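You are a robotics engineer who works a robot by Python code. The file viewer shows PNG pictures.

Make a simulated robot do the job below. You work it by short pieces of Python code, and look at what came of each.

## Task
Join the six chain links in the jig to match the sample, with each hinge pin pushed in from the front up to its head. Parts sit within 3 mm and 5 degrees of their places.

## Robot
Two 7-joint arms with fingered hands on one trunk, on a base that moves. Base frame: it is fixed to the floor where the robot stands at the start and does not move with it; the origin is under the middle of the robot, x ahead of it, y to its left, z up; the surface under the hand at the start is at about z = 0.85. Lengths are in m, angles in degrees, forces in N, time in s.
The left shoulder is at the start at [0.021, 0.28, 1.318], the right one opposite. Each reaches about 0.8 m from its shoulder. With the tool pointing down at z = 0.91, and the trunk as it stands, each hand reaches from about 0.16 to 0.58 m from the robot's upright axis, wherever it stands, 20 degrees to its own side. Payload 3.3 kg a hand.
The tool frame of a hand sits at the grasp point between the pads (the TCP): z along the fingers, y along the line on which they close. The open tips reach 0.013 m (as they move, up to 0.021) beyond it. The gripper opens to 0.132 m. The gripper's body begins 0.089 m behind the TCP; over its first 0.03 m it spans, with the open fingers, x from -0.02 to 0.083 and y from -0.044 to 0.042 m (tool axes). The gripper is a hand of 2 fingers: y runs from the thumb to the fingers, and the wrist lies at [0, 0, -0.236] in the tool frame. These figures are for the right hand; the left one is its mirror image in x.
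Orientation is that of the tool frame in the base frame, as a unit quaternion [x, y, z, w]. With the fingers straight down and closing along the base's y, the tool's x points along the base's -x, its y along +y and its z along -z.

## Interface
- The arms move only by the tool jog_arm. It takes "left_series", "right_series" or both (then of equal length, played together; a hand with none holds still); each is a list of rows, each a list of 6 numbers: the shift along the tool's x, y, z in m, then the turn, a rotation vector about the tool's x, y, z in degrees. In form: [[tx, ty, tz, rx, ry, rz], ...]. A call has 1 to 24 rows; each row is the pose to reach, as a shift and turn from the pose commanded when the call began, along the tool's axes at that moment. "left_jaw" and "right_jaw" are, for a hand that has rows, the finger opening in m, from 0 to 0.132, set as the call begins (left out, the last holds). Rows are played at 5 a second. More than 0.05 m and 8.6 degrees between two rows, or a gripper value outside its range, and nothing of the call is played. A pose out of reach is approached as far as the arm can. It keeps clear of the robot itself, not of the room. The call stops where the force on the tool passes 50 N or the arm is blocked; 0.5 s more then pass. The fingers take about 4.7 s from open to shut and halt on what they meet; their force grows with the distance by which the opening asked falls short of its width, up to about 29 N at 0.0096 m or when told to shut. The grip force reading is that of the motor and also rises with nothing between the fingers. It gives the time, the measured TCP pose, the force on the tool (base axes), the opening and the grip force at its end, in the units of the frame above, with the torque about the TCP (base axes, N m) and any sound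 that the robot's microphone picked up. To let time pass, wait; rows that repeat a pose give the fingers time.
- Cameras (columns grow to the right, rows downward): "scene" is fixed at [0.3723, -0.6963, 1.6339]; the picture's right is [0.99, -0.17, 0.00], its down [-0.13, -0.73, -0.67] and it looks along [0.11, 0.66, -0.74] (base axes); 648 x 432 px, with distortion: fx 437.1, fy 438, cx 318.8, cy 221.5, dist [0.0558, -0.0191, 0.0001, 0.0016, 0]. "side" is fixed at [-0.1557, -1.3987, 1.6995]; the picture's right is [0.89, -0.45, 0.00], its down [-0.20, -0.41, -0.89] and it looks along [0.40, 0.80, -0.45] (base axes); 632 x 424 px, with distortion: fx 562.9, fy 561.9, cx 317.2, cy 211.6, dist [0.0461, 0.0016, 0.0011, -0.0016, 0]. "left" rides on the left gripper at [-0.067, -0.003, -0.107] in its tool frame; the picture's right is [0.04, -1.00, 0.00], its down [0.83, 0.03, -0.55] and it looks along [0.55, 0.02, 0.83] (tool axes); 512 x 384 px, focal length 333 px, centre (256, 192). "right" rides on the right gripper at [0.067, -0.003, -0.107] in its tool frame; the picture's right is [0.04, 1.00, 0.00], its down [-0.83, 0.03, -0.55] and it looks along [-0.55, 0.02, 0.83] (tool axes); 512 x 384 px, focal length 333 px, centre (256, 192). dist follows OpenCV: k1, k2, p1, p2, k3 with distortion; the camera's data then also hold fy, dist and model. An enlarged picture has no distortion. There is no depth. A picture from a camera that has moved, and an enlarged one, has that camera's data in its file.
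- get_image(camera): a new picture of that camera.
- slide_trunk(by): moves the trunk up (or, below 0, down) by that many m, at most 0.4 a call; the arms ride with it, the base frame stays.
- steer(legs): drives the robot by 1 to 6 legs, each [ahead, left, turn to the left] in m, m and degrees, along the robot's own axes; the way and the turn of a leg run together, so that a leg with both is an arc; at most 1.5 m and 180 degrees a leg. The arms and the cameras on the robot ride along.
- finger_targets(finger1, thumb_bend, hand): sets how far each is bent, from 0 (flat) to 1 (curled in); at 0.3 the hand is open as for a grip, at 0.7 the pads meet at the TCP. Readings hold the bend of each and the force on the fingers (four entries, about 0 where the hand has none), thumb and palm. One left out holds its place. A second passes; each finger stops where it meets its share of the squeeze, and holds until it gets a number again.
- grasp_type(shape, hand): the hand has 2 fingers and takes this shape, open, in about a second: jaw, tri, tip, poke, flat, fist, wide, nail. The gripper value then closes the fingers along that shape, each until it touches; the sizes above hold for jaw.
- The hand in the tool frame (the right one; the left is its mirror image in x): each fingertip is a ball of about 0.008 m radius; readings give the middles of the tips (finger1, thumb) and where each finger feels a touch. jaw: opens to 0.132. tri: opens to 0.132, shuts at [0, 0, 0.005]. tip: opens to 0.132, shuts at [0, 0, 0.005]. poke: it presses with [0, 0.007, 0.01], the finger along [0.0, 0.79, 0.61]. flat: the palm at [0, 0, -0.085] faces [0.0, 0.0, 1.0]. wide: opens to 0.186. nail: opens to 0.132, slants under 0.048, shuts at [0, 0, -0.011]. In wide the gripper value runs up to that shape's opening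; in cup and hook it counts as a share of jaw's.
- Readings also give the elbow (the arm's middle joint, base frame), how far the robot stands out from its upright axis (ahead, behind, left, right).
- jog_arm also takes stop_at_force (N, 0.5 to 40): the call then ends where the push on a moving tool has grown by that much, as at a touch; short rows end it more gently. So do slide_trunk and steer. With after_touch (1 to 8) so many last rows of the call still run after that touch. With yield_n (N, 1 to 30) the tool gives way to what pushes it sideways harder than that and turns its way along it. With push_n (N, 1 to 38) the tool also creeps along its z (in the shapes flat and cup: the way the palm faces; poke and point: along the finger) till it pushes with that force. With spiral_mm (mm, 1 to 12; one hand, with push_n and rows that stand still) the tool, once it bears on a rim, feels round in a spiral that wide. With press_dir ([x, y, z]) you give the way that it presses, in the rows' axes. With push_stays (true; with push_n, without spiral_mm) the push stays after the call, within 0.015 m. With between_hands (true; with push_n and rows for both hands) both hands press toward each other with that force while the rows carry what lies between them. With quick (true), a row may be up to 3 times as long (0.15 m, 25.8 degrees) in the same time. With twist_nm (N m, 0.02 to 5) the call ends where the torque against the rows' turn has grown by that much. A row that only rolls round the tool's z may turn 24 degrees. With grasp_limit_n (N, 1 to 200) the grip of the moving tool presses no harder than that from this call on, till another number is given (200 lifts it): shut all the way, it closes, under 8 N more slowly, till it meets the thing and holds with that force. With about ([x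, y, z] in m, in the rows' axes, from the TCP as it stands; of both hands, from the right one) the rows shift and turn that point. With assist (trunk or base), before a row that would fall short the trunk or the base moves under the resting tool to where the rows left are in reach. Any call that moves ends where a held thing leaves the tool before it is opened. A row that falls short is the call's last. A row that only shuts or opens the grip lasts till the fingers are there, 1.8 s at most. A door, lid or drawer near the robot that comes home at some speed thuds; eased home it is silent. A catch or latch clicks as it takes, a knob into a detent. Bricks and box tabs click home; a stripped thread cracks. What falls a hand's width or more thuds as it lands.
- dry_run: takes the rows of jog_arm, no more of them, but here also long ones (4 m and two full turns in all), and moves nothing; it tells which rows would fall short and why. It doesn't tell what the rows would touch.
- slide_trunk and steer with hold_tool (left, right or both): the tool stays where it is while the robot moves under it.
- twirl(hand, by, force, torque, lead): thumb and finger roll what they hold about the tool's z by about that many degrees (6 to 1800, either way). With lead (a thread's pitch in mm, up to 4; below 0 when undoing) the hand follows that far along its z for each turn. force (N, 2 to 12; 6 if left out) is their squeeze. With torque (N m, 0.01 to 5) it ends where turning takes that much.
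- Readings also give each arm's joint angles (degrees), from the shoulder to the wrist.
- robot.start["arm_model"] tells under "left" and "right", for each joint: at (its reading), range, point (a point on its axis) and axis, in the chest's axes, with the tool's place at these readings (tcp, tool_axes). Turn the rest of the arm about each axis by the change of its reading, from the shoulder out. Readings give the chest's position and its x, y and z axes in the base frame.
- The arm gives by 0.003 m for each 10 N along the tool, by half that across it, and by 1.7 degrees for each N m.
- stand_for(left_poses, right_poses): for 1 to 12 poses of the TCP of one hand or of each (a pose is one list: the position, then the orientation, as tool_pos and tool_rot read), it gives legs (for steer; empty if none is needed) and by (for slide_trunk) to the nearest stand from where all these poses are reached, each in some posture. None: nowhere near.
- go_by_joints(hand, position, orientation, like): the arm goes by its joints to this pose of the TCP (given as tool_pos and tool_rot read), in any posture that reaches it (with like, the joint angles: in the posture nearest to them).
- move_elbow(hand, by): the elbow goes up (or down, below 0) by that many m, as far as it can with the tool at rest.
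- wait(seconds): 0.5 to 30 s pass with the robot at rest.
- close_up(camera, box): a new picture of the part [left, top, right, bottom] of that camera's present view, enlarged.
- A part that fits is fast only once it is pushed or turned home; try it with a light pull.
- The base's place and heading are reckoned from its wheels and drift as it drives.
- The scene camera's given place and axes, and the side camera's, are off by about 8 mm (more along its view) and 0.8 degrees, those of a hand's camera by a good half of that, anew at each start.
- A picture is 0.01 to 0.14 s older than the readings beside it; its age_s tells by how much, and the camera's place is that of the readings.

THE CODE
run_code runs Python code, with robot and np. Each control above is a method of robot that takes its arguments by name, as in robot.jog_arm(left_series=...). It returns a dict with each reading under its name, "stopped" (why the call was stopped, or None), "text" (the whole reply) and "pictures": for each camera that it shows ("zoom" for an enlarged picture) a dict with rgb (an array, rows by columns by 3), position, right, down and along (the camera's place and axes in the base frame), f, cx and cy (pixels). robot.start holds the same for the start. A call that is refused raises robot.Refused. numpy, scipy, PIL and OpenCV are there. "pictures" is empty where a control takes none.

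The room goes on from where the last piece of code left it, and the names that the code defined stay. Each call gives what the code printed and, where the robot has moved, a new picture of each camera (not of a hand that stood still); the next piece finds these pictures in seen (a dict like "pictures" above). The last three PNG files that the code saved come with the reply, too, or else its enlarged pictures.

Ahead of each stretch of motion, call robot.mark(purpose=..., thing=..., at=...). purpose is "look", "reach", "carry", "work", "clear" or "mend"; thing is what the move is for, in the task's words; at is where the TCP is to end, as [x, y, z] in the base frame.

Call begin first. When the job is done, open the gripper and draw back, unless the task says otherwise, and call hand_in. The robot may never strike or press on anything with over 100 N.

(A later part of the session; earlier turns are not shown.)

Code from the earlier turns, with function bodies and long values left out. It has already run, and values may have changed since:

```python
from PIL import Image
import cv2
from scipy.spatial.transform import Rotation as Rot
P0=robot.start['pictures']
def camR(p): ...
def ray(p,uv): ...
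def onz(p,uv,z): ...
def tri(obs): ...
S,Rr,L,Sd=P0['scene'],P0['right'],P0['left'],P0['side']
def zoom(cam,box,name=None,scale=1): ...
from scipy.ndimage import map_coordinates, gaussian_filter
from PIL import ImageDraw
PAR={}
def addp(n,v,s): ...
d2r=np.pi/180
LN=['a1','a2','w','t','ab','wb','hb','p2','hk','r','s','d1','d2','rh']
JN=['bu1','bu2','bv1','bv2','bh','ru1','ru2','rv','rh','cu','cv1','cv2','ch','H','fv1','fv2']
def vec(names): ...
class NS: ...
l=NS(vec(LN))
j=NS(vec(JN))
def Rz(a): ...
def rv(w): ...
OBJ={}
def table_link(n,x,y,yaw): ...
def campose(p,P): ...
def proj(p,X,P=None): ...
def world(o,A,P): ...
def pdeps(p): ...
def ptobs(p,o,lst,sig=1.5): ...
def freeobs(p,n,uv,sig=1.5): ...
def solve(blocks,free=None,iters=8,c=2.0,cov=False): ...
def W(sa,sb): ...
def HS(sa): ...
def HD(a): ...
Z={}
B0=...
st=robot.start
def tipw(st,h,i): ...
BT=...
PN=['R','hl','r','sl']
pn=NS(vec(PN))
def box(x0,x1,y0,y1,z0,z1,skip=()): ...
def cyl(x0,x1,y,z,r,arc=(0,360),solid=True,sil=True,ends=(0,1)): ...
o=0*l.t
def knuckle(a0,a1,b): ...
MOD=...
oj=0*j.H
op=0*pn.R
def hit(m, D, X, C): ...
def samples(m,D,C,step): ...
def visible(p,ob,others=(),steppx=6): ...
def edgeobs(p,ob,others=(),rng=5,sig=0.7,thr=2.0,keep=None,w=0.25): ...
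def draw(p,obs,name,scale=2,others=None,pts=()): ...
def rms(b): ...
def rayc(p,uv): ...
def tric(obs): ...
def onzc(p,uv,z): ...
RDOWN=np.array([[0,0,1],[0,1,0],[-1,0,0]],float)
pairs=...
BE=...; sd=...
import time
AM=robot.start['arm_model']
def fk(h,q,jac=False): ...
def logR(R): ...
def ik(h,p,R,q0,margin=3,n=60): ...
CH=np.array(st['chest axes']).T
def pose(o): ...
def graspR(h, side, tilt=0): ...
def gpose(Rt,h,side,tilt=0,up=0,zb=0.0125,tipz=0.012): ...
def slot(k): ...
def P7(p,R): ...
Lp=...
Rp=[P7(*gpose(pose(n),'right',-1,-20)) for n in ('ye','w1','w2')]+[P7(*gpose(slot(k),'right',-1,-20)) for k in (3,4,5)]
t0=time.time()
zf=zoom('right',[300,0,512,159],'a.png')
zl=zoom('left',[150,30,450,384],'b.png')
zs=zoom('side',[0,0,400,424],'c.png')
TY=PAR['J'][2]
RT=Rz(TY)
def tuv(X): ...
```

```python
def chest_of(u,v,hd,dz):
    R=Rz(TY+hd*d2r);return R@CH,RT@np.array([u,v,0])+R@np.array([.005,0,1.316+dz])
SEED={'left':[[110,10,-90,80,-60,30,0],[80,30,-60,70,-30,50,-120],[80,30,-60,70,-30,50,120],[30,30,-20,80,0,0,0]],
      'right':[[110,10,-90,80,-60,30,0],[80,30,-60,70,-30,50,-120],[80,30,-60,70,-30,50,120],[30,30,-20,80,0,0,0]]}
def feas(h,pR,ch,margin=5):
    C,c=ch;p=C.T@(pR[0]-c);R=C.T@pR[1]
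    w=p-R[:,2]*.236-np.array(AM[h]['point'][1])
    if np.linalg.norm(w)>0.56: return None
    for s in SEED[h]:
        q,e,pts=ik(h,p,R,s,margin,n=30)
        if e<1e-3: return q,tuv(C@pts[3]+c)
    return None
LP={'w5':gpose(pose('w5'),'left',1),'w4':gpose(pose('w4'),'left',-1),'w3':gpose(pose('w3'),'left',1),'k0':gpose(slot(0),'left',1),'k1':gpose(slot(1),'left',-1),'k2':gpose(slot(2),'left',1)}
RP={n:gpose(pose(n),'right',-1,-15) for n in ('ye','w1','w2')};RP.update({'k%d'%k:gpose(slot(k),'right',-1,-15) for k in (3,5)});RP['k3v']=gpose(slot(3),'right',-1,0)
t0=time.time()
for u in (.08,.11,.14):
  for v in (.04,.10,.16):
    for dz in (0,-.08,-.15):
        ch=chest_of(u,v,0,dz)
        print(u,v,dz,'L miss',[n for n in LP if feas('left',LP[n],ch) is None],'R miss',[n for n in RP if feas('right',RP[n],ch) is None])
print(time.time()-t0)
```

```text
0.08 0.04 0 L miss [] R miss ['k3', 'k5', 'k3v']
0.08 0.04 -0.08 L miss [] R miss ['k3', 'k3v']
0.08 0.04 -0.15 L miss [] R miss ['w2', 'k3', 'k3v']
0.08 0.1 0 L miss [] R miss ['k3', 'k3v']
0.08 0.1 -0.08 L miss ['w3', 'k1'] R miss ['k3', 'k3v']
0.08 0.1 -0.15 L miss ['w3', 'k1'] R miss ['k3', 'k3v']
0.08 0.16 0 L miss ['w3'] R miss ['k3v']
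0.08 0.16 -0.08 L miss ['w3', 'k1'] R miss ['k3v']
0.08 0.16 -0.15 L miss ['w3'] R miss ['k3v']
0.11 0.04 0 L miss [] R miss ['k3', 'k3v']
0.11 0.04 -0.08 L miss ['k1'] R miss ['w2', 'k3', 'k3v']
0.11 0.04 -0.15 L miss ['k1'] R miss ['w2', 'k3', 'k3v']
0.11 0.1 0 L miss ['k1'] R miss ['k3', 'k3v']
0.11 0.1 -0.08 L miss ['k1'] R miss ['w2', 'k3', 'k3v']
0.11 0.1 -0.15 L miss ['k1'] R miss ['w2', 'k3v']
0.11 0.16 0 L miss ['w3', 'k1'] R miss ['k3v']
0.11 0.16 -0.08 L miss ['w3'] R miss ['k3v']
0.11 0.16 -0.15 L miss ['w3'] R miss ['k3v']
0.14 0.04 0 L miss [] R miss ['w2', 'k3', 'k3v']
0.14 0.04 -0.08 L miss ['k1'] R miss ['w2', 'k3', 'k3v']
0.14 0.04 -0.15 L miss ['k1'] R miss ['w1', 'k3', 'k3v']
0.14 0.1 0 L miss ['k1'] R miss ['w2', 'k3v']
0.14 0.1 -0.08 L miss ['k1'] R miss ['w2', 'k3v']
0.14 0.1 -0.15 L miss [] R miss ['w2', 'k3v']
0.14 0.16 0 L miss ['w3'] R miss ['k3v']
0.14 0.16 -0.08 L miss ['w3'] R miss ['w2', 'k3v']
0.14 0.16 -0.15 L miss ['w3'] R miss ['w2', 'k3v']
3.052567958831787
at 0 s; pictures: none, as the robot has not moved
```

```python
RG=np.array(AM['left']['range'])
def marg(q):
    lo=RG[:,0].copy();lo[3]=15;return np.minimum(q-lo,RG[:,1]-q)
def ik2(h,p,R,q0,n=60,wrap=True,gain=1.0):
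    q=np.array(q0,float);lo=RG[:,0].copy();lo[3]=15;hi=RG[:,1]
    for it in range(n):
        x,Rr_,pts,axs=fk(h,q);e=np.r_[p-x,0.2*logR(R@Rr_.T)]
        J=np.r_[np.cross(axs,x-pts).T,0.2*axs.T];Ji=J.T@np.linalg.inv(J@J.T+1e-4*np.eye(6))
        a=np.exp(-(q-lo)/8);b=np.exp(-(hi-q)/8);g=(a-b)/(a.sum()+b.sum())
        nv=np.linalg.svd(J)[2][-1]
        dq=Ji@e/d2r+(nv*(nv@g)*12*gain if it<n-4 else 0)
        dq*=min(1,20/max(1e-9,np.abs(dq).max()));q=q+dq;q[3]=max(q[3],3)
        if wrap: q[6]=(q[6]+180)%360-180
    return q,np.linalg.norm(e),pts
def best(h,pR,ch):
    C,c=ch;p=C.T@(pR[0]-c);R=C.T@pR[1];out=(-99,None,None)
    for s in ([90,20,-70,70,-40,40,0],):
        s=list(s);R0=fk(h,s)[1];s[6]=np.arctan2((R0.T@R)[1,0]-(R0.T@R)[0,1],(R0.T@R)[0,0]+(R0.T@R)[1,1])/d2r*(1 if h=='right' else -1)
        q,e,pts=ik2(h,p,R,s,n=35)
        if e<1.5e-3 and marg(q).min()>out[0]: out=(marg(q).min(),q,tuv(C@pts[3]+c))
    return out
def pinR(h,yaw,pitch,camup):
    # tool z heads along yaw (table frame), pitch degrees below level; camup=1: camera on the upper/forward side
    Rm=RT@Rz(yaw*d2r);z=Rm@np.array([np.cos(pitch*d2r),0,-np.sin(pitch*d2r)]);x=Rm@np.array([np.sin(pitch*d2r),0,np.cos(pitch*d2r)])*camup*(1 if h=='right' else -1)
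    return np.c_[x,np.cross(z,x),z]
def T3(u,v,z): return RT@np.array([u,v,z])
for (u,v,hd,dz) in [(.08,.08,0,0),(.1,.08,0,-.05),(.1,.1,0,0),(.12,.1,0,0),(.12,.1,0,-.06),(.12,.06,10,0),(.14,.1,5,0)]:
    ch=chest_of(u,v,hd,dz);print((u,v,hd,dz))
    print('  L',{n:int(best('left',LP[n],ch)[0]) for n in LP})
    for tl in (-15,-30):
        RP={n:gpose(pose(n),'right',-1,tl) for n in ('ye','w1','w2')};RP.update({'k%d'%k:gpose(slot(k),'right',-1,tl) for k in (3,4,5)})
        print('  R',tl,{n:int(best('right',RP[n],ch)[0]) for n in RP})
    for cu,pp in ((1,25),(-1,45)):
        ins=[int(best('left',(T3(uu,vv,.884),pinR('left',0,90-pp,-cu)),ch)[0]) for uu,vv in ((.35,.143),(.4,.143),(.35,.295),(.4,.295))]
        print('  pins L camup',cu,'ins',ins,'pick',{yw:[int(best('left',(T3(uu,-.025,.905),pinR('left',yw,pp,cu)),ch)[0]) for uu in (.4,.58)] for yw in (-30,-60,-90)})
```

```text
(0.08, 0.08, 0, 0)
  L {'w5': 24, 'w4': 24, 'w3': -13, 'k0': 23, 'k1': 9, 'k2': 24}
  R -15 {'ye': 32, 'w1': 32, 'w2': 11, 'k3': -7, 'k4': 4, 'k5': 12}
  R -30 {'ye': 41, 'w1': 41, 'w2': 4, 'k3': 12, 'k4': 21, 'k5': 28}
  pins L camup 1 ins [2, 10, 8, 19] pick {-30: [20, 17], -60: [38, 25], -90: [38, -99]}
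  pins L camup -1 ins [8, 15, 13, 18] pick {-30: [19, 14], -60: [32, 19], -90: [32, -99]}
(0.1, 0.08, 0, -0.05)
  L {'w5': 19, 'w4': 22, 'w3': 9, 'k0': 22, 'k1': 0, 'k2': 24}
  R -15 {'ye': 30, 'w1': 26, 'w2': 2, 'k3': -2, 'k4': 6, 'k5': 14}
  R -30 {'ye': 38, 'w1': 34, 'w2': -5, 'k3': 15, 'k4': 22, 'k5': 30}
  pins L camup 1 ins [-2, 5, -2, 6] pick {-30: [18, 22], -60: [35, 30], -90: [41, 12]}
  pins L camup -1 ins [-55, -16, 1, 5] pick {-30: [0, 17], -60: [31, 25], -90: [34, 13]}
(0.1, 0.1, 0, 0)
  L {'w5': 24, 'w4': 24, 'w3': -2, 'k0': 23, 'k1': 3, 'k2': 24}
  R -15 {'ye': 32, 'w1': 32, 'w2': 8, 'k3': 1, 'k4': 10, 'k5': 17}
  R -30 {'ye': 41, 'w1': 41, 'w2': -1, 'k3': 18, 'k4': 26, 'k5': 33}
  pins L camup 1 ins [-2, 5, 3, 14] pick {-30: [16, 14], -60: [35, 24], -90: [36, -99]}
  pins L camup -1 ins [5, 11, 8, 18] pick {-30: [14, 11], -60: [29, 17], -90: [29, -99]}
(0.12, 0.1, 0, 0)
  L {'w5': 24, 'w4': 24, 'w3': 5, 'k0': 23, 'k1': 0, 'k2': 24}
  R -15 {'ye': 33, 'w1': 31, 'w2': 4, 'k3': 2, 'k4': 11, 'k5': 18}
  R -30 {'ye': 41, 'w1': 40, 'w2': -5, 'k3': 19, 'k4': 27, 'k5': 34}
  pins L camup 1 ins [-5, 2, -2, 10] pick {-30: [15, 15], -60: [36, 26], -90: [37, -99]}
  pins L camup -1 ins [3, 9, 4, 14] pick {-30: [13, 13], -60: [29, 20], -90: [30, 6]}
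(0.12, 0.1, 0, -0.06)
  L {'w5': 18, 'w4': 22, 'w3': 10, 'k0': 22, 'k1': -7, 'k2': 24}
  R -15 {'ye': 29, 'w1': 22, 'w2': -1, 'k3': 3, 'k4': 11, 'k5': 18}
  R -30 {'ye': 37, 'w1': 31, 'w2': 0, 'k3': 20, 'k4': 27, 'k5': 34}
  pins L camup 1 ins [-7, 0, -6, 2] pick {-30: [-6, 19], -60: [34, 29], -90: [39, 20]}
  pins L camup -1 ins [-53, -20, -1, 3] pick {-30: [-8, 14], -60: [26, 23], -90: [30, 14]}
(0.12, 0.06, 10, 0)
  L {'w5': 25, 'w4': 22, 'w3': -16, 'k0': 24, 'k1': 13, 'k2': 24}
  R -15 {'ye': 34, 'w1': 19, 'w2': 0, 'k3': 6, 'k4': 13, 'k5': 20}
  R -30 {'ye': 45, 'w1': 27, 'w2': 6, 'k3': 22, 'k4': 30, 'k5': 37}
  pins L camup 1 ins [0, 7, 11, 19] pick {-30: [22, 14], -60: [37, 20], -90: [34, -99]}
  pins L camup -1 ins [10, 17, 14, 17] pick {-30: [16, 10], -60: [29, 13], -90: [27, -99]}
(0.14, 0.1, 5, 0)
  L {'w5': 24, 'w4': 24, 'w3': 0, 'k0': 23, 'k1': 0, 'k2': 24}
  R -15 {'ye': 33, 'w1': 22, 'w2': -5, 'k3': 9, 'k4': 15, 'k5': 22}
  R -30 {'ye': 43, 'w1': 32, 'w2': 5, 'k3': 25, 'k4': 32, 'k5': 39}
  pins L camup 1 ins [-8, 0, -1, 11] pick {-30: [15, 12], -60: [34, 22], -90: [33, -99]}
  pins L camup -1 ins [3, 10, 4, 15] pick {-30: [10, 9], -60: [26, 15], -90: [26, 0]}
at 0 s; pictures: none, as the robot has not moved
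```

```python
for stand in [(.11,.07,0,0),(.125,.07,0,0)]:
  ch=chest_of(*stand);print(stand)
  for side in (1,-1):
    for tl in (-25,-12,0,15):
        print('L',side,tl,{n:(lambda b:(int(b[0]),None if b[1] is None else int(b[1][6]),None if b[1] is None else float(b[2][1])))(best('left',gpose(pose(n) if n[0]=='w' else slot(int(n[1])),'left',side,tl),ch)) for n in ('w5','w4','w3','k0','k1','k2')})
  for side in (1,-1):
    for tl in (-35,-25,-18):
        print('R',side,tl,{n:(lambda b:(int(b[0]),None if b[1] is None else int(b[1][6])))(best('right',gpose(pose(n) if n[0]!='k' else slot(int(n[1])),'right',side,tl),ch)) for n in ('w3','ye','w1','w2','k2','k3','k4','k5')})
```

```text
(0.11, 0.07, 0, 0)
L 1 -25 {'w5': (17, 48, 0.525), 'w4': (19, -152, 0.558), 'w3': (14, 123, 0.324), 'k0': (12, 5, 0.343), 'k1': (12, 7, 0.307), 'k2': (11, 7, 0.274)}
L 1 -12 {'w5': (22, 61, 0.574), 'w4': (24, -147, 0.52), 'w3': (18, 121, 0.304), 'k0': (18, -3, 0.426), 'k1': (18, 1, 0.388), 'k2': (18, 4, 0.35)}
L 1 0 {'w5': (24, 68, 0.596), 'w4': (22, -149, 0.464), 'w3': (10, 125, 0.268), 'k0': (23, -17, 0.499), 'k1': (23, -10, 0.465), 'k2': (24, -4, 0.428)}
L 1 15 {'w5': (27, 74, 0.607), 'w4': (-15, -143, 0.354), 'w3': (-5, 136, 0.202), 'k0': (30, -36, 0.564), 'k1': (31, -29, 0.54), 'k2': (31, -23, 0.512)}
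L -1 -25 {'w5': (17, -131, 0.525), 'w4': (42, 19, 0.568), 'w3': (14, -56, 0.324), 'k0': (0, -171, 0.325), 'k1': (2, -169, 0.293), 'k2': (2, -169, 0.261)}
L -1 -12 {'w5': (22, -118, 0.574), 'w4': (31, 29, 0.525), 'w3': (18, -58, 0.304), 'k0': (-1, 173, 0.443), 'k1': (-5, 177, 0.41), 'k2': (1, -170, 0.324)}
L -1 0 {'w5': (24, -111, 0.596), 'w4': (24, 28, 0.466), 'w3': (10, -54, 0.268), 'k0': (10, 161, 0.506), 'k1': (5, 166, 0.477), 'k2': (1, 170, 0.445)}
L -1 15 {'w5': (27, -105, 0.607), 'w4': (-15, 36, 0.354), 'w3': (-5, -43, 0.202), 'k0': (28, 143, 0.565), 'k1': (22, 149, 0.543), 'k2': (17, 154, 0.517)}
R 1 -35 {'w3': (-99, None), 'ye': (42, 127), 'w1': (42, 118), 'w2': (4, -2), 'k2': (9, 143), 'k3': (17, 143), 'k4': (25, 144), 'k5': (26, 145)}
R 1 -25 {'w3': (-99, None), 'ye': (36, 133), 'w1': (35, 127), 'w2': (11, -3), 'k2': (-2, 150), 'k3': (7, 150), 'k4': (16, 152), 'k5': (17, 154)}
R 1 -18 {'w3': (-99, None), 'ye': (31, 138), 'w1': (32, 135), 'w2': (15, -7), 'k2': (-15, 164), 'k3': (0, 154), 'k4': (8, 156), 'k5': (11, 160)}
R -1 -35 {'w3': (-99, None), 'ye': (44, -50), 'w1': (42, -60), 'w2': (-3, 175), 'k2': (9, -27), 'k3': (17, -25), 'k4': (25, -23), 'k5': (32, -23)}
R -1 -25 {'w3': (-99, None), 'ye': (38, -44), 'w1': (35, -52), 'w2': (-1, 173), 'k2': (-2, -20), 'k3': (7, -18), 'k4': (15, -15), 'k5': (23, -12)}
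R -1 -18 {'w3': (-99, None), 'ye': (34, -39), 'w1': (31, -44), 'w2': (2, 169), 'k2': (-15, -8), 'k3': (-1, -15), 'k4': (8, -11), 'k5': (15, -7)}
(0.125, 0.07, 0, 0)
L 1 -25 {'w5': (18, 50, 0.541), 'w4': (19, -152, 0.566), 'w3': (24, 118, 0.343), 'k0': (12, 9, 0.342), 'k1': (12, 11, 0.306), 'k2': (11, 11, 0.273)}
L 1 -12 {'w5': (22, 62, 0.583), 'w4': (25, -146, 0.53), 'w3': (22, 121, 0.325), 'k0': (18, 0, 0.427), 'k1': (18, 4, 0.388), 'k2': (18, 8, 0.35)}
L 1 0 {'w5': (24, 69, 0.602), 'w4': (24, -147, 0.478), 'w3': (15, 127, 0.288), 'k0': (23, -14, 0.503), 'k1': (23, -7, 0.467), 'k2': (24, -1, 0.429)}
L 1 15 {'w5': (25, 74, 0.611), 'w4': (-2, -154, 0.362), 'w3': (0, 131, 0.216), 'k0': (30, -35, 0.57), 'k1': (29, -28, 0.546), 'k2': (30, -21, 0.517)}
L -1 -25 {'w5': (18, -129, 0.541), 'w4': (42, 20, 0.575), 'w3': (24, -61, 0.343), 'k0': (2, -169, 0.33), 'k1': (4, -167, 0.296), 'k2': (5, -166, 0.264)}
L -1 -12 {'w5': (22, -117, 0.583), 'w4': (31, 30, 0.534), 'w3': (22, -57, 0.325), 'k0': (-4, 176, 0.447), 'k1': (0, -171, 0.364), 'k2': (3, -168, 0.329)}
L -1 0 {'w5': (24, -110, 0.602), 'w4': (24, 30, 0.48), 'w3': (15, -52, 0.288), 'k0': (8, 163, 0.511), 'k1': (2, 169, 0.481), 'k2': (-1, 173, 0.448)}
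L -1 15 {'w5': (25, -105, 0.611), 'w4': (-2, 24, 0.361), 'w3': (0, -48, 0.216), 'k0': (27, 144, 0.571), 'k1': (21, 150, 0.549), 'k2': (15, 156, 0.522)}
R 1 -35 {'w3': (-99, None), 'ye': (42, 128), 'w1': (39, 118), 'w2': (4, 1), 'k2': (10, 143), 'k3': (18, 144), 'k4': (25, 145), 'k5': (25, 146)}
R 1 -25 {'w3': (-99, None), 'ye': (36, 134), 'w1': (32, 127), 'w2': (11, 0), 'k2': (0, 150), 'k3': (8, 151), 'k4': (16, 154), 'k5': (15, 156)}
R 1 -18 {'w3': (-99, None), 'ye': (31, 139), 'w1': (28, 135), 'w2': (15, -3), 'k2': (-12, 157), 'k3': (0, 155), 'k4': (9, 159), 'k5': (9, 162)}
R -1 -35 {'w3': (-99, None), 'ye': (45, -49), 'w1': (39, -61), 'w2': (-7, 179), 'k2': (10, -26), 'k3': (18, -24), 'k4': (26, -22), 'k5': (33, -22)}
R -1 -25 {'w3': (-99, None), 'ye': (39, -43), 'w1': (32, -52), 'w2': (-5, 177), 'k2': (0, -20), 'k3': (8, -16), 'k4': (16, -12), 'k5': (23, -10)}
R -1 -18 {'w3': (-99, None), 'ye': (35, -38), 'w1': (28, -44), 'w2': (-1, 173), 'k2': (-12, -14), 'k3': (0, -13), 'k4': (8, -9), 'k5': (16, -4)}
at 0 s; pictures: none, as the robot has not moved
```

```python
ORDER=['w5','w4','w3','ye','w1','w2']
t0=time.time()
for su,sv,hd,dz in [(.16,.09,-10,0),(.16,.09,-25,0),(.18,.10,-10,0),(.18,.10,-25,0),(.18,.10,-18,0.04)]:
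    b=np.array([su,sv,0])-Rz(hd*d2r)@np.array([.021,.28,0]);ch=chest_of(b[0],b[1],hd,dz);print((su,sv,hd,dz),b)
    for k,n in enumerate(ORDER):
        res=[]
        for side in (1,-1):
            for tl in (-25,-12,0,12,25):
                a=best('left',gpose(pose(n),'left',side,tl),ch);c=best('left',gpose(slot(k),'left',side,tl),ch)
                if a[1] is not None and c[1] is not None: res.append((int(min(a[0],c[0])),side,tl,int(a[0]),int(c[0]),int(a[1][6]),int(c[1][6]),float(max(a[2][1],c[2][1]))))
        print('  ',n,sorted(res)[::-1][:3])
print(time.time()-t0)
```

```text
(0.16, 0.09, -10, 0) [ 0.0907 -0.1821  0.    ]
   w5 [(28, 1, 25, 50, 28, 37, -93, 0.379), (27, -1, 25, 27, 28, -144, 86, 0.38), (25, 1, 12, 48, 25, 28, -83, 0.375)]
   w4 [(16, 1, -12, 20, 16, 151, -48, 0.345), (16, -1, -12, 32, 16, -10, 131, 0.345), (10, -1, -25, 48, 10, -9, 151, 0.356)]
   w3 [(21, 1, 12, 21, 27, 117, -67, 0.365), (21, 1, 0, 25, 21, 105, -55, 0.355), (21, -1, 12, 21, 27, -62, 112, 0.365)]
   ye [(28, 1, 25, 28, 34, -42, -70, 0.365), (28, -1, 25, 28, 34, 134, 109, 0.365), (17, 1, 12, 17, 27, -36, -60, 0.36)]
   w1 [(36, 1, 25, 37, 36, -11, -64, 0.362), (23, 1, 12, 23, 28, 3, -52, 0.352), (15, -1, 25, 15, 36, 156, 115, 0.362)]
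   w2 [(20, -1, 0, 24, 20, 20, 151, 0.305), (15, 1, 0, 15, 21, -156, -27, 0.304), (12, -1, 12, 12, 28, 18, 135, 0.341)]
(0.16, 0.09, -25, 0) [ 0.0226 -0.1549  0.    ]
   w5 [(47, 1, 12, 48, 47, 51, -71, 0.358), (43, -1, 12, 43, 46, -128, 108, 0.359), (34, 1, 0, 35, 34, 34, -66, 0.359)]
   w4 [(16, -1, -12, 34, 16, -4, 131, 0.344), (9, 1, -12, 9, 16, 162, -48, 0.344), (9, -1, 0, 9, 30, 6, 119, 0.357)]
   w3 [(25, 1, 0, 25, 25, 105, -53, 0.353), (25, -1, 0, 25, 25, -74, 126, 0.353), (21, 1, 12, 21, 40, 117, -62, 0.358)]
   ye [(34, 1, 25, 34, 48, -40, -62, 0.356), (32, -1, 25, 32, 48, 135, 117, 0.357), (27, 1, 12, 27, 37, -35, -56, 0.355)]
   w1 [(40, 1, 25, 40, 42, -9, -58, 0.355), (30, 1, 12, 30, 33, 5, -50, 0.349), (21, 1, 0, 22, 21, 10, -36, 0.327)]
   w2 [(20, -1, 0, 24, 20, 20, 151, 0.305), (18, -1, 12, 18, 30, 19, 136, 0.338), (15, 1, 0, 15, 21, -156, -27, 0.305)]
(0.18, 0.1, -10, 0) [ 0.1107 -0.1721  0.    ]
   w5 [(29, 1, 25, 48, 29, 38, -91, 0.39), (28, -1, 25, 28, 29, -143, 88, 0.391), (27, 1, 12, 52, 27, 32, -80, 0.388)]
   w4 [(20, -1, 0, 20, 21, -8, 118, 0.377), (15, 1, -12, 15, 15, 156, -44, 0.358), (15, -1, -12, 37, 15, -9, 135, 0.358)]
   w3 [(21, 1, 12, 21, 28, 122, -65, 0.38), (21, 1, 0, 25, 21, 109, -52, 0.369), (21, -1, 12, 21, 28, -57, 114, 0.38)]
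   ye [(30, 1, 25, 30, 36, -40, -68, 0.38), (30, -1, 25, 30, 36, 135, 111, 0.38), (19, -1, 12, 19, 28, 142, 122, 0.375)]
   w1 [(36, 1, 25, 36, 37, -8, -62, 0.377), (20, 1, 12, 20, 28, 6, -49, 0.366), (13, -1, 25, 13, 37, 158, 117, 0.377)]
   w2 [(18, 1, 0, 18, 21, -153, -23, 0.313), (15, -1, 0, 23, 15, 24, 156, 0.315), (14, 1, -12, 14, 15, -157, -3, 0.242)]
(0.18, 0.1, -25, 0) [ 0.0426 -0.1449  0.    ]
   w5 [(44, 1, 12, 45, 44, 51, -68, 0.371), (43, -1, 12, 43, 44, -128, 111, 0.372), (37, 1, 0, 47, 37, 42, -63, 0.371)]
   w4 [(22, -1, 0, 22, 32, -5, 122, 0.37), (16, -1, -12, 45, 16, -1, 135, 0.358), (9, 1, 0, 9, 32, 162, -57, 0.37)]
   w3 [(25, 1, 0, 25, 27, 110, -50, 0.366), (25, -1, 0, 25, 27, -69, 129, 0.366), (21, 1, 12, 21, 38, 122, -59, 0.371)]
   ye [(39, 1, 25, 39, 42, -38, -60, 0.37), (34, -1, 25, 34, 42, 136, 118, 0.37), (31, 1, 12, 31, 32, -32, -54, 0.369)]
   w1 [(36, 1, 25, 39, 36, -6, -56, 0.368), (28, 1, 12, 30, 28, 9, -47, 0.362), (20, 1, 0, 20, 21, 14, -32, 0.339)]
   w2 [(19, 1, 0, 19, 20, -152, -23, 0.314), (18, -1, 12, 18, 25, 23, 139, 0.351), (17, 1, 12, 17, 25, -154, -40, 0.351)]
(0.18, 0.1, -18, 0.04) [ 0.0735 -0.1598  0.    ]
   w5 [(48, 1, 25, 53, 48, 48, -82, 0.379), (44, 1, 12, 55, 44, 44, -75, 0.376), (39, -1, 25, 39, 48, -132, 97, 0.379)]
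   w4 [(23, -1, -12, 37, 23, -4, 131, 0.35), (14, -1, 0, 14, 33, 4, 118, 0.368), (13, -1, -25, 49, 13, 0, 153, 0.361)]
   w3 [(29, 1, 0, 29, 31, 106, -54, 0.361), (29, -1, 0, 29, 31, -73, 125, 0.361), (24, 1, 12, 24, 41, 118, -64, 0.371)]
   ye [(30, 1, 25, 30, 49, -42, -66, 0.37), (29, -1, 25, 29, 49, 134, 113, 0.37), (21, 1, 12, 21, 39, -34, -58, 0.366)]
   w1 [(40, 1, 25, 40, 43, -17, -62, 0.366), (28, 1, 12, 28, 34, 0, -52, 0.357), (24, -1, 25, 24, 43, 147, 117, 0.366)]
   w2 [(21, -1, 0, 25, 21, 18, 150, 0.309), (17, -1, 12, 17, 31, 17, 134, 0.345), (15, 1, 0, 15, 26, -156, -28, 0.307)]
6.442557334899902
at 0 s; pictures: none, as the robot has not moved
```

```python
for su,sv,hd,dz in [(.18,.10,-25,0),(.18,.10,-25,0.1),(.18,.10,-35,0.0),(.18,.10,-35,0.08),(.10,.12,-25,0),(.05,.15,-25,0)]:
    b=np.array([su,sv,0])-Rz(hd*d2r)@np.array([.021,.28,0]);ch=chest_of(b[0],b[1],hd,dz);print((su,sv,hd,dz),b)
    for cu,pp in ((1,20),(1,30),(-1,45)):
        ins=[best('left',(T3(uu,vv,.884),pinR('left',0,90-pp,-cu)),ch) for uu,vv in ((.35,.143),(.4,.143),(.35,.295),(.4,.295))]
        print('  camup',cu,pp,'ins',[int(a[0]) for a in ins],None if ins[0][1] is None else ins[0][1].round(),'pick',{yw:[int(best('left',(T3(uu,-.025,.905),pinR('left',yw,pp,cu)),ch)[0]) for uu in (.4,.58)] for yw in (0,-30,-60,-90)})
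```

```text
(0.18, 0.1, -25, 0) [ 0.0426 -0.1449  0.    ]
  camup 1 20 ins [0, 6, 7, 21] [-48.  63.   1. 143. -45. -65.  34.] pick {0: [-19, 21], -30: [26, 41], -60: [31, 45], -90: [45, 35]}
  camup 1 30 ins [1, -2, 0, 3] [  51.   61. -123.  143.  -72.  -93.  110.] pick {0: [-10, 25], -30: [17, 32], -60: [22, 33], -90: [36, 47]}
  camup -1 45 ins [-3, 7, -10, -6] [  30.   57. -114.  134.  -68. -118.  -73.] pick {0: [3, 34], -30: [7, 30], -60: [12, 43], -90: [24, 52]}
(0.18, 0.1, -25, 0.1) [ 0.0426 -0.1449  0.    ]
  camup 1 20 ins [23, 27, 37, 40] [ 14.  70. -98. 121.  23. -58.   9.] pick {0: [-10, 28], -30: [37, 49], -60: [47, 39], -90: [53, -99]}
  camup 1 30 ins [26, 29, -8, 43] [-18.  58. -73. 116.  58. -51. -31.] pick {0: [1, 24], -30: [39, 50], -60: [47, 51], -90: [59, -99]}
  camup -1 45 ins [6, 30, -16, -13] [  36.   35. -135.  105.  -67. -108.  -49.] pick {0: [15, 49], -30: [32, 52], -60: [35, 63], -90: [46, 34]}
(0.18, 0.1, -35, 0.0) [ 0.0022 -0.1173  0.    ]
  camup 1 20 ins [-6, 6, 5, 10] [  70.   41. -152.  145.  -90.  -81.  164.] pick {0: [-17, 14], -30: [26, 38], -60: [32, 30], -90: [40, 35]}
  camup 1 30 ins [1, 0, -3, 1] [  44.   66. -117.  142.  -67.  -94.  111.] pick {0: [-9, 25], -30: [16, 25], -60: [23, 20], -90: [36, 47]}
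  camup -1 45 ins [-2, 7, -44, -9] [  29.   59. -116.  134.  -56. -118.  -74.] pick {0: [-15, 16], -30: [7, 30], -60: [12, 43], -90: [24, 57]}
(0.18, 0.1, -35, 0.08) [ 0.0022 -0.1173  0.    ]
  camup 1 20 ins [18, 22, -3, 36] [  15.   74. -103.  125.   29.  -61.   14.] pick {0: [-7, 20], -30: [33, 47], -60: [42, 47], -90: [55, -99]}
  camup 1 30 ins [3, 24, -9, -5] [  50.   38. -143.  120.  -77.  -91.  150.] pick {0: [0, 12], -30: [34, 42], -60: [42, 48], -90: [50, 17]}
  camup -1 45 ins [5, 12, -18, -14] [  33.   43. -128.  112.  -58. -110.  -57.] pick {0: [13, 45], -30: [27, 47], -60: [30, 59], -90: [41, 42]}
(0.1, 0.12, -25, 0) [-0.0374 -0.1249  0.    ]
  camup 1 20 ins [10, 19, 22, 29] [  58.   76. -102.  134.  -51.  -53.   67.] pick {0: [-6, 18], -30: [30, 50], -60: [38, 49], -90: [54, -99]}
  camup 1 30 ins [8, 15, 20, 26] [  32.   79. -102.  136.   18.  -68.    9.] pick {0: [4, 25], -30: [23, 47], -60: [31, 46], -90: [47, -99]}
  camup -1 45 ins [12, 3, -6, -3] [  56.   54. -127.  131.  -68. -101.  -69.] pick {0: [-7, 47], -30: [16, 49], -60: [23, 61], -90: [40, 27]}
(0.05, 0.15, -25, 0) [-0.0874 -0.0949  0.    ]
  camup 1 20 ins [19, 29, 26, 35] [  71.   67. -109.  125.  -57.  -46.   74.] pick {0: [5, 34], -30: [36, 49], -60: [41, 31], -90: [52, -99]}
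  camup 1 30 ins [15, 24, 22, 30] [ 54.  70. -99. 129. -45. -63.  63.] pick {0: [13, 31], -30: [30, 48], -60: [32, 37], -90: [48, -99]}
  camup -1 45 ins [15, 17, -6, -3] [  68.   47. -132.  126.  -68.  -89.  -66.] pick {0: [4, 53], -30: [24, 62], -60: [32, 44], -90: [52, -99]}
at 0 s; pictures: none, as the robot has not moved
```

```python
tgt=RT@np.array([.0426,-.1449,0]);x0,y0,h0=st['robot x, y, heading']
th=TY-25*d2r-h0*d2r;d=Rz(-h0*d2r)[:2,:2]@(tgt[:2]-[x0,y0])
V=np.array([[np.sin(th),-(1-np.cos(th))],[1-np.cos(th),np.sin(th)]])/th
leg=list(np.linalg.solve(V,d))+[th/d2r];print(tgt,leg)
endp=tgt+Rz(th)@(np.array(st['left_tool_pos'])-[x0,y0,0])
robot.mark(purpose='reach',thing='chain link',at=[float(a) for a in endp])
cur=robot.steer(legs=[[float(a) for a in leg]])
print(cur['text']);print(cur['pictures'].keys())
```

```text
[-0.008  -0.1508  0.    ] [np.float64(0.04971712006116209), np.float64(-0.1500932679112822), np.float64(-44.52322543749913)]
t: 2.8
left_tool_pos: [0.3467, -0.3564, 1.1315]
left_tool_rot: [0.375, 0.927, 0.001, 0.0]
left_force: [-0.1, 0.1, 0.0]
left_torque: [-0.01, 0.02, -0.01]
left_grip_width: 0.1318
left_gripper_force: 0.0
left_shape: jaw
left_bend: [0.3, 0.3]
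left_finger forces: [0.0, 0.0, 0.0, 0.0, 0.0, 0.0]
left_fingertips: [[0.0001, 0.0739, 0.0052], [0.0, -0.0747, 0.0054]]
left_joint angles: [121.0, 5.1, -108.9, 87.5, -75.6, 31.1, -98.8]
left_elbow: [0.3795, -0.1444, 1.4595]
right_tool_pos: [0.0611, -0.4944, 1.1504]
right_tool_rot: [0.375, 0.927, 0.0, 0.0]
right_force: [0.3, 0.7, 0.1]
right_torque: [0.02, 0.0, 0.0]
right_grip_width: 0.1319
right_gripper_force: 0.1
right_shape: jaw
right_bend: [0.3, 0.3]
right_finger forces: [0.1, 0.2, 0.0, 0.1, 0.0, 0.1]
right_fingertips: [[0.0004, 0.0742, 0.0047], [-0.0006, -0.0746, 0.0051]]
right_joint angles: [121.6, 29.8, -91.3, 129.0, -83.5, 30.0, 100.6]
right_elbow: [-0.1093, -0.6154, 1.4543]
trunk travel left (down, up): [-0.599, 0.162]
robot x, y, heading: [-0.0121, -0.1511, -44.3]
stands out: [0.488, 0.308, 0.342, 0.458]
chest position: [-0.0069, -0.1599, 1.317]
chest axes: [[0.7194, -0.6946, -0.0089], [0.6946, 0.7194, 0.001], [0.0057, -0.0069, 1.0]]
dict_keys([])
at 3 s; pictures: scene, right, left, side
```

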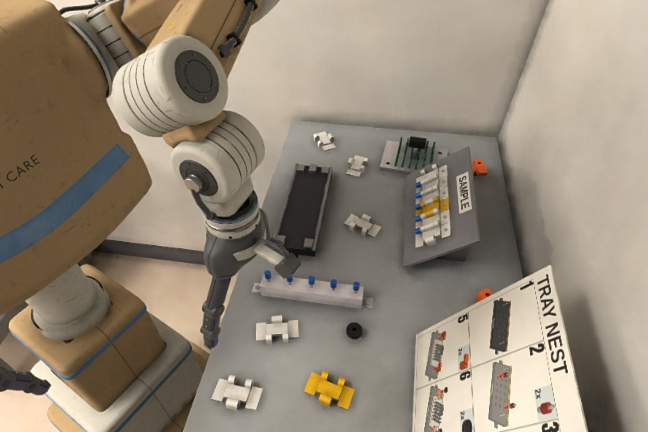

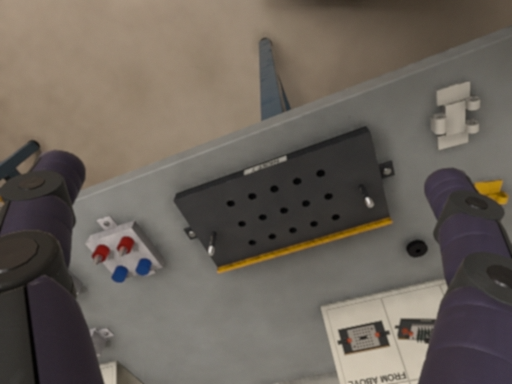

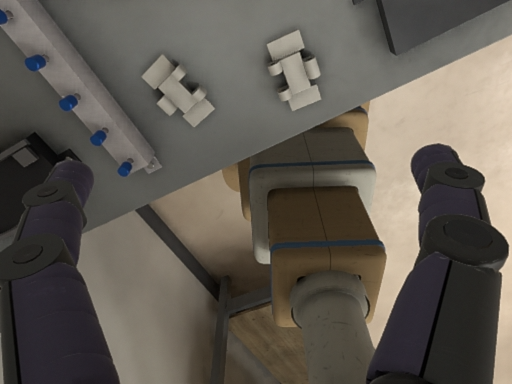

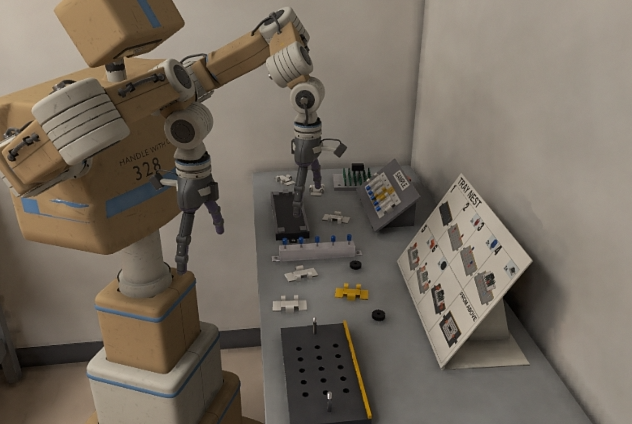

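```python
for r_,P_ in ((st,P0),(cur,seen)):
    for h in ('left','right'):
        Rt=Rot.from_quat(r_[h+'_tool_rot']).as_matrix()
        print(h,P_[h]['position'],Rt.T@(np.array(P_[h]['position'])-r_[h+'_tool_pos']),(Rt.T@camR(P_[h])).T.ravel())
Z['A_w1']=zoom('left',[235,25,355,115],'a.png');Z['A_w2']=zoom('left',[122,48,234,132]);Z['A_pins']=zoom('left',[0,0,200,185],'b.png')
Z['A_t1']=zoom('left',[20,145,116,217],'c.png');Z['A_t2']=zoom('left',[388,130,484,202])
print(Z['A_w1']['position'],Z['A_w2']['position'])
```

```text
left [0.4634 0.0982 1.24  ] [-0.0657 -0.0047 -0.1068] [ 0.0413 -0.9991  0.002   0.8332  0.0334 -0.5519  0.5514  0.0245  0.8339]
right [ 0.2221 -0.1969  1.2572] [ 0.0653 -0.0017 -0.1063] [ 0.0419  0.9991  0.0018 -0.8318  0.0359 -0.554  -0.5536  0.0217  0.8325]
left [ 0.3916 -0.4047  1.2395] [-0.0658 -0.0033 -0.1081] [ 0.041  -0.9992 -0.0006  0.8323  0.0345 -0.5532  0.5528  0.0222  0.833 ]
right [ 0.0091 -0.4504  1.2573] [ 0.068  -0.0045 -0.1069] [ 0.0409  0.9992 -0.0018 -0.8341  0.0331 -0.5506 -0.5501  0.024   0.8348]
[ 0.3916 -0.4047  1.2395] [ 0.3916 -0.4047  1.2395]
at 3 s; pictures: a.png, b.png, c.png
```

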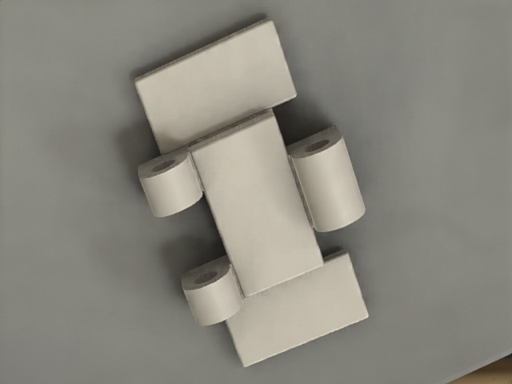

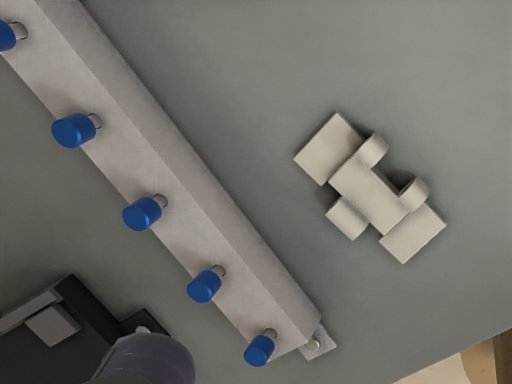

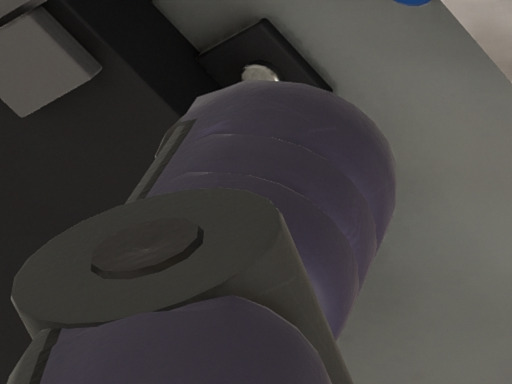

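```python
_r=np.array([.0412,-.99915,0]);_a=np.array([.552,.02276,.8335]);_a/=np.linalg.norm(_a);RTC=np.c_[_r,np.cross(_a,_r),_a];TTC=np.array([-.0667,-.00275,-.107])
def tool_from_cam(p):
    R=camR(p)@RTC.T;return R,np.array(p['position'])-R@TTC
addp('bA',[0,0,0],[.006,.006,.01]);BA0=np.array([.4,-.1,0])
ST={}
def station(name,p,sp=.001,sr=.15):
    ST[name]=tool_from_cam(p);addp(name,np.zeros(6),[sp]*3+[sr*d2r]*3)
def toolw(s,P=None):
    P=PAR if P is None else P;R,t=ST[s];q=P[s];b=P['bA'];Rb=Rz(b[2])
    return Rb@rv(q[3:])@R,BA0+Rb@(t+q[:3]-BA0)+np.array([b[0],b[1],0])
def campose(p,P):
    c=P['c_'+p['cam']]
    if p.get('st'):
        Rt,tt=toolw(p['st'],P);R=Rt@RTC;t=tt+Rt@TTC
    else:
        if '_R' not in p: p['_R']=camR(p)
        R=p['_R'];t=np.array(p['position'])
    return R@rv(c[3:]),t+R@c[:3]
def pdeps(p): return ['c_'+p['cam']]+([p['st'],'bA'] if p.get('st') else [])
addp('rtip',[.008],.0005)
def ballobs(p,tip,rng=8,arc=(-10,95)):
    s=p['st'];tip=np.array(tip)
    def cen(P):
        Rt,tt=toolw(s,P);R,t=campose(p,P);return (Rt@tip+tt-t)@R
    c=cen(PAR);d=np.linalg.norm(c);n=c/d;e1=np.array([-np.sign(c[0]),0,0]);e1=e1-n*(e1@n);e1/=np.linalg.norm(e1);e2=np.array([0,-1.,0]);e2-=n*(e2@n)+e1*(e2@e1);e2/=np.linalg.norm(e2)
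    al=np.arcsin(PAR['rtip'][0]/d);th=np.linspace(*arc,30)*d2r
    def px(al):
        D=n*np.cos(al)+np.sin(al)*(np.outer(np.cos(th),e1)+np.outer(np.sin(th),e2));return np.c_[p['f']*D[:,0]/D[:,2]+p['cx'],p['f']*D[:,1]/D[:,2]+p['cy']]
    uv=px(al);N=px(al*1.01)-uv;N/=np.linalg.norm(N,axis=1)[:,None]
    G=[gaussian_filter(np.asarray(p['rgb'])[:,:,k].astype(float),1) for k in range(3)]
    ss=np.arange(-rng,rng+.1,.5);Q=uv[:,None]+N[:,None]*ss[None,:,None]-.5
    I=np.array([map_coordinates(g,[Q[...,1],Q[...,0]],order=1,mode='nearest') for g in G]);g=np.sqrt(((I[:,:,2:]-I[:,:,:-2])**2).mean(0))
    M=uv+N*ss[1:-1][g.argmax(1)][:,None];M=M[g.max(1)>2];D=np.c_[(M[:,0]-p['cx'])/p['f'],(M[:,1]-p['cy'])/p['f'],np.ones(len(M))];D/=np.linalg.norm(D,axis=1)[:,None]
    def fn(P):
        c=cen(P);return (np.linalg.norm(np.cross(D,c),axis=1)-P['rtip'][0])/.0003
    return dict(deps=['c_left','rtip'],fn=fn,name=('ball',s),M=M,w=.08,D=D)
station('sA',Z['A_w1'])
for n in ['A_w1','A_w2','A_pins','A_t1','A_t2']: Z[n]['st']='sA'
B1=[ptobs(Z['A_w1'],'w1',[(W(1,1),(135,84)),(W(1,-1),(273,22)),(W(-1,1),(244,367)),(W(-1,-1),(369,317))]),
    ptobs(Z['A_pins'],'w2',[(W(-1,-1),(293,158)),(W(-1,1),(336,114)),(W(1,-1),(402,264)),(W(1,1),(446,224))])]
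for i,(a,b,c,d_) in enumerate(zip([(109,74),(213,87),(318,101),(424,117),(534,129)],[(310,117),(276,187),(245.5,249),(217,303),(194,354)],[(150,73),(222,68),(294,64),(365,61),(436,55)],[(259.5,350),(204,286),(142,214),(74,130.5),None])):
    for z,uv in (('s_rack',a),('r_rack',b),('d_near',c),('A_pins',d_)):
        if uv: B1.append(ptobs(Z[z],'p%d'%i,[((-pn.hl/2,op,op),uv)]))
solve(B0+BT+BE+B1)
PINS=['p%d'%i for i in range(5)]
headonly=lambda X,G,Xl:(Xl[:,0]<0.008)
for rg in (14,7,5):
    BB=[ballobs(Z['A_t1'],cur['left_fingertips'][0],rg*2),ballobs(Z['A_t2'],cur['left_fingertips'][1],rg*2)]
    BA=[b for b in [edgeobs(Z['A_w1'],'w1',rng=4),edgeobs(Z['A_w2'],'w2',rng=4)]+[edgeobs(Z[z],p,rng=3,keep=headonly) for z in ('s_rack','r_rack','d_near','A_pins') for p in PINS] if b]
    sd=solve(B0+BT+BE+B1+BA+BB)
for n in sd: print(n,PAR[n],sd[n])
print([(b['name'],len(b['M']),rms(b)) for b in BA+BB])
def drawM(p,bs,name,scale=2):
    im=Image.fromarray(np.asarray(p['rgb']).astype(np.uint8));im=im.resize((im.width*scale,im.height*scale),Image.BICUBIC);d=ImageDraw.Draw(im)
    for b in bs:
        for u,v in b['M']*scale: d.ellipse([u-1.5,v-1.5,u+1.5,v+1.5],fill=(0,255,0))
    im.save(name)
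drawM(Z['A_t1'],BB[:1],'a.png',1);drawM(Z['A_t2'],BB[1:],'b.png',1);draw(Z['A_pins'],PINS+['w2','J'],'c.png')
```

```text
J [ 0.478   0.0618 -0.3389] [0.0007 0.0007 0.0021]
bA [ 0.0002  0.0002 -0.0015] [0.0015 0.0018 0.0027]
c_left [ 0.0031  0.0008 -0.0072 -0.0091 -0.0028  0.0061] [0.0005 0.0006 0.0008 0.0024 0.0025 0.002 ]
c_right [-0.001  -0.002   0.0007 -0.0027  0.0021 -0.0062] [0.0011 0.0008 0.001  0.0005 0.0013 0.0017]
c_scene [ 0.0072 -0.0023  0.0061  0.0143  0.0019  0.0105] [0.0016 0.0009 0.003  0.0005 0.0015 0.0016]
c_side [-0.0003  0.0031  0.0091 -0.0069  0.0026 -0.0019] [0.0031 0.001  0.0055 0.0003 0.0018 0.0011]
jig [0.023  0.0419 0.1143 0.1375 0.0054 0.0418 0.05   0.1423 0.0023 0.009  0.1106 0.1377 0.0111 0.0218 0.1149 0.1373] [0.0001 0.0002 0.0004 0.0005 0.0001 0.0001 0.0002 0.0005 0.0002 0.0001 0.0005 0.0007 0.0003 0.0001 0.0009 0.0005]
link [0.0216 0.0413 0.0186 0.0033 0.0208 0.0114 0.0082 0.019  0.0111 0.0068 0.01   0.0104 0.021  0.0033] [0.0001 0.0001 0.0001 0.0001 0.0001 0.     0.0001 0.0001 0.0001 0.     0.     0.     0.0001 0.    ]
lth [0.3973 0.0278 1.1274] [0.0008 0.001  0.0009]
p0 [ 0.3686 -0.1586  0.8995  0.0028 -0.0039] [0.0006 0.0009 0.0011 0.0145 0.0124]
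p1 [ 0.4109 -0.1736  0.8996  0.0031 -0.0047] [0.0007 0.0009 0.0011 0.0144 0.0122]
p2 [ 0.4533 -0.1884  0.8995  0.0011 -0.0028] [0.0007 0.001  0.0011 0.0146 0.0124]
p3 [ 0.495  -0.2044  0.8994  0.0127 -0.0114] [0.0008 0.001  0.0011 0.0144 0.0122]
p4 [ 0.5381 -0.2183  0.8994  0.0014 -0.001 ] [0.0009 0.0011 0.0011 0.0151 0.0135]
pin [0.0064 0.0139 0.003  0.041 ] [0.     0.0002 0.0003 0.004 ]
rfi [ 0.2872 -0.121   1.1462] [0.0008 0.001  0.0009]
rth [ 0.2876 -0.2697  1.1457] [0.0008 0.0009 0.0009]
rtip [0.008] [0.0004]
sA [ 0.      0.      0.0004  0.0009  0.0007 -0.0001] [0.001  0.001  0.0008 0.0022 0.0023 0.0025]
sc1 [ 0.4264 -0.0841  0.8582] [0.0007 0.0008 0.0013]
sc2 [ 0.3433 -0.1495  0.8574] [0.0008 0.001  0.0014]
w1 [ 0.2894 -0.3655 -0.4125] [0.001  0.0015 0.0021]
w2 [ 0.3727 -0.256   3.0405] [0.0007 0.0011 0.0022]
w3 [ 0.6054 -0.0182  2.3974] [0.0009 0.0008 0.0024]
w4 [ 0.6448  0.1972 -2.1104] [0.0011 0.001  0.0032]
w5 [0.5786 0.3234 1.77  ] [0.0011 0.0013 0.0033]
ye [ 0.45   -0.3895 -0.5737] [0.001  0.0015 0.0022]
zt [0.8521] [0.0012]
[(('left', 'w1'), 495, 0.88), (('left', 'w2'), 494, 0.75), (('scene', 'p0'), 41, 0.22), (('scene', 'p1'), 41, 0.33), (('scene', 'p2'), 40, 0.31), (('scene', 'p3'), 41, 0.35), (('scene', 'p4'), 40, 0.29), (('right', 'p0'), 31, 0.61), (('right', 'p1'), 31, 0.61), (('right', 'p2'), 27, 0.57), (('right', 'p3'), 26, 0.75), (('right', 'p4'), 24, 0.76), (('side', 'p0'), 28, 0.75), (('side', 'p1'), 28, 0.54), (('side', 'p2'), 28, 0.3), (('side', 'p3'), 28, 0.31), (('side', 'p4'), 28, 0.33), (('left', 'p0'), 25, 0.24), (('left', 'p1'), 28, 0.3), (('left', 'p2'), 27, 0.26), (('left', 'p3'), 28, 0.26), (('left', 'p4'), 6, 0.5), (('ball', 'sA'), 30, 0.23), (('ball', 'sA'), 30, 0.39)]
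at 3 s; pictures: a.png, b.png, c.png
```

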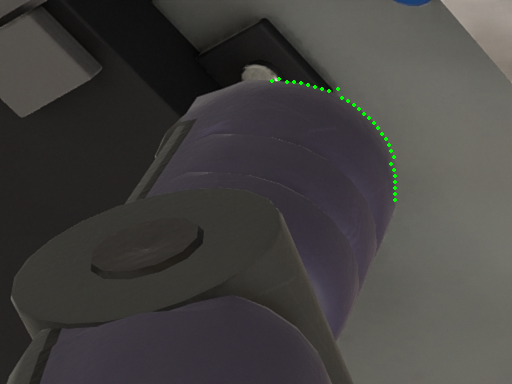

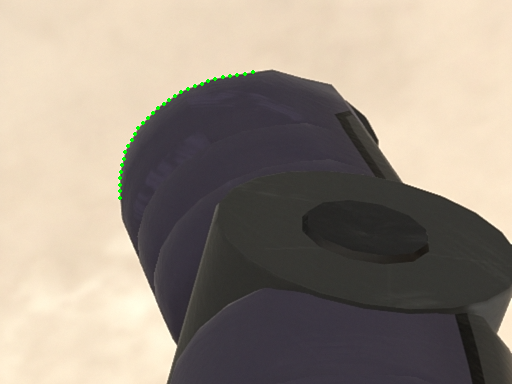

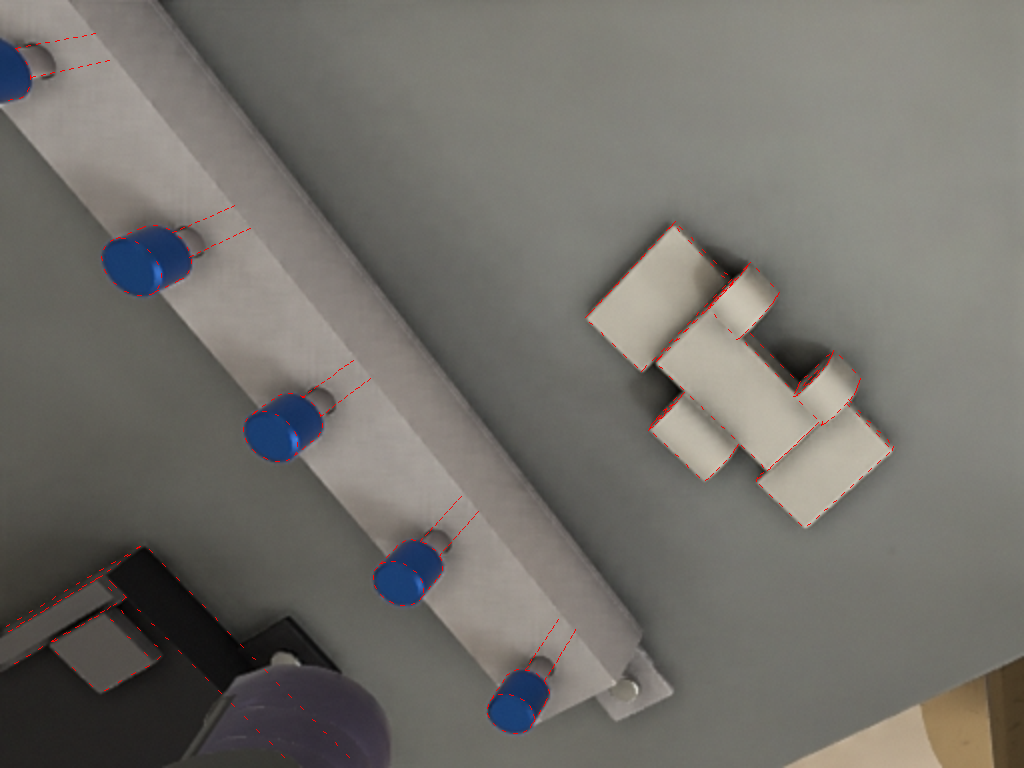

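```python
def bez(Ps,s):
    Ps=[np.array(p,float) for p in Ps]
    while len(Ps)>1: Ps=[a*(1-s)+b*s for a,b in zip(Ps[:-1],Ps[1:])]
    return Ps[0]
def path(T0,T1,ctrl=(),turn=None,rs=(0,1),dmax=.042,amax=8.3,nmin=1,ease=True):
    # smooth path from T0 to T1=(R,t); turn: about how far to yaw (deg), picks the way round
    R0,p0=T0;R1,p1=T1;D=R1@R0.T;yw=np.arctan2(D[1,0]-D[0,1],D[0,0]+D[1,1])
    if turn is not None: yw+=2*np.pi*np.round((turn*d2r-yw)/(2*np.pi))
    w=logR((Rz(yw)@R0).T@R1)
    def at(s):
        f=np.clip((s-rs[0])/(rs[1]-rs[0]),0,1);return Rz(yw*f)@R0@rv(w*f),bez([p0,*ctrl,p1],s)
    ss=np.linspace(0,1,401);Ts=[at(s) for s in ss]
    c=np.r_[0,np.cumsum([max(np.linalg.norm(b[1]-a[1])/dmax,np.linalg.norm(logR(a[0].T@b[0]))/d2r/amax,1e-9) for a,b in zip(Ts[:-1],Ts[1:])])]
    n=nmin
    while True:
        v=np.ones(n)
        if ease and n>=3: v[0]=.55;v[-1]=.45
        if v.sum()>=c[-1]: break
        n+=1
    return [at(s) for s in np.interp(np.cumsum(v)/v.sum()*c[-1],c,ss)]
def rows(Ts,T0):
    return [[float(a) for a in list(T0[0].T@(p-T0[1]))+list(Rot.from_matrix(T0[0].T@R).as_rotvec(degrees=True))] for R,p in Ts]
KEYS=['t','left_tool_pos','left_force','left_torque','left_grip_width','left_gripper_force','left_finger forces','left_fingertips','left_joint angles']
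def brief(r):
    print('stopped:',r['stopped'],{k.replace('left_',''):r[k] for k in KEYS if k in r},'elbow',tuv(np.array(r['left_elbow'])),'chest z',r['chest position'][2])
    ex=[ln for ln in r['text'].split('\n') if not ln.startswith(('right_','t:','left_tool','left_force','left_torque','left_grip','left_shape','left_bend','left_finger','left_joint','left_elbow','trunk travel','robot x','stands out','chest'))]
    if ex: print(ex)
LOG=[]
def play(Ts,jaw=None,**kw):
    global TW,cur
    for i in range(0,len(Ts),24):
        seg=Ts[i:i+24];a=dict(left_series=rows(seg,TW),**kw)
        if jaw is not None and i==0: a['left_jaw']=float(jaw)
        cur=robot.jog_arm(**a);brief(cur);LOG.append((TW,seg[-1],cur))
        if cur['stopped']: return cur
        TW=seg[-1]
    return cur
def mark(purpose,thing,T): robot.mark(purpose=purpose,thing=thing,at=[round(float(a),4) for a in T[1]])
def G(Rt,side,tilt,up=0,zb=.0128,tipz=.012):
    p,R=gpose(Rt,'left',side,tilt,up,zb,tipz);return R,p
TW=toolw('sA')
up=np.array([0,0,1.])
T1=G(pose('w1'),1,12,up=.03)
Ts=path(TW,T1,ctrl=[T1[1]+up*.09],rs=(0,.9))
print(len(Ts),robot.dry_run(left_series=rows(Ts,TW)))
```

```text
15 {'stopped': None, 'text': 'every row is in reach\nleft fingertips at the last pose, as now bent (base frame): [[0.229, -0.316, 0.902], [0.366, -0.375, 0.902]]', 'every row is in reach': '', 'left fingertips at the last pose, as now bent (base frame)': [[0.229, -0.316, 0.902], [0.366, -0.375, 0.902]], 'pictures': {}}
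at 3 s; pictures: scene, side
```

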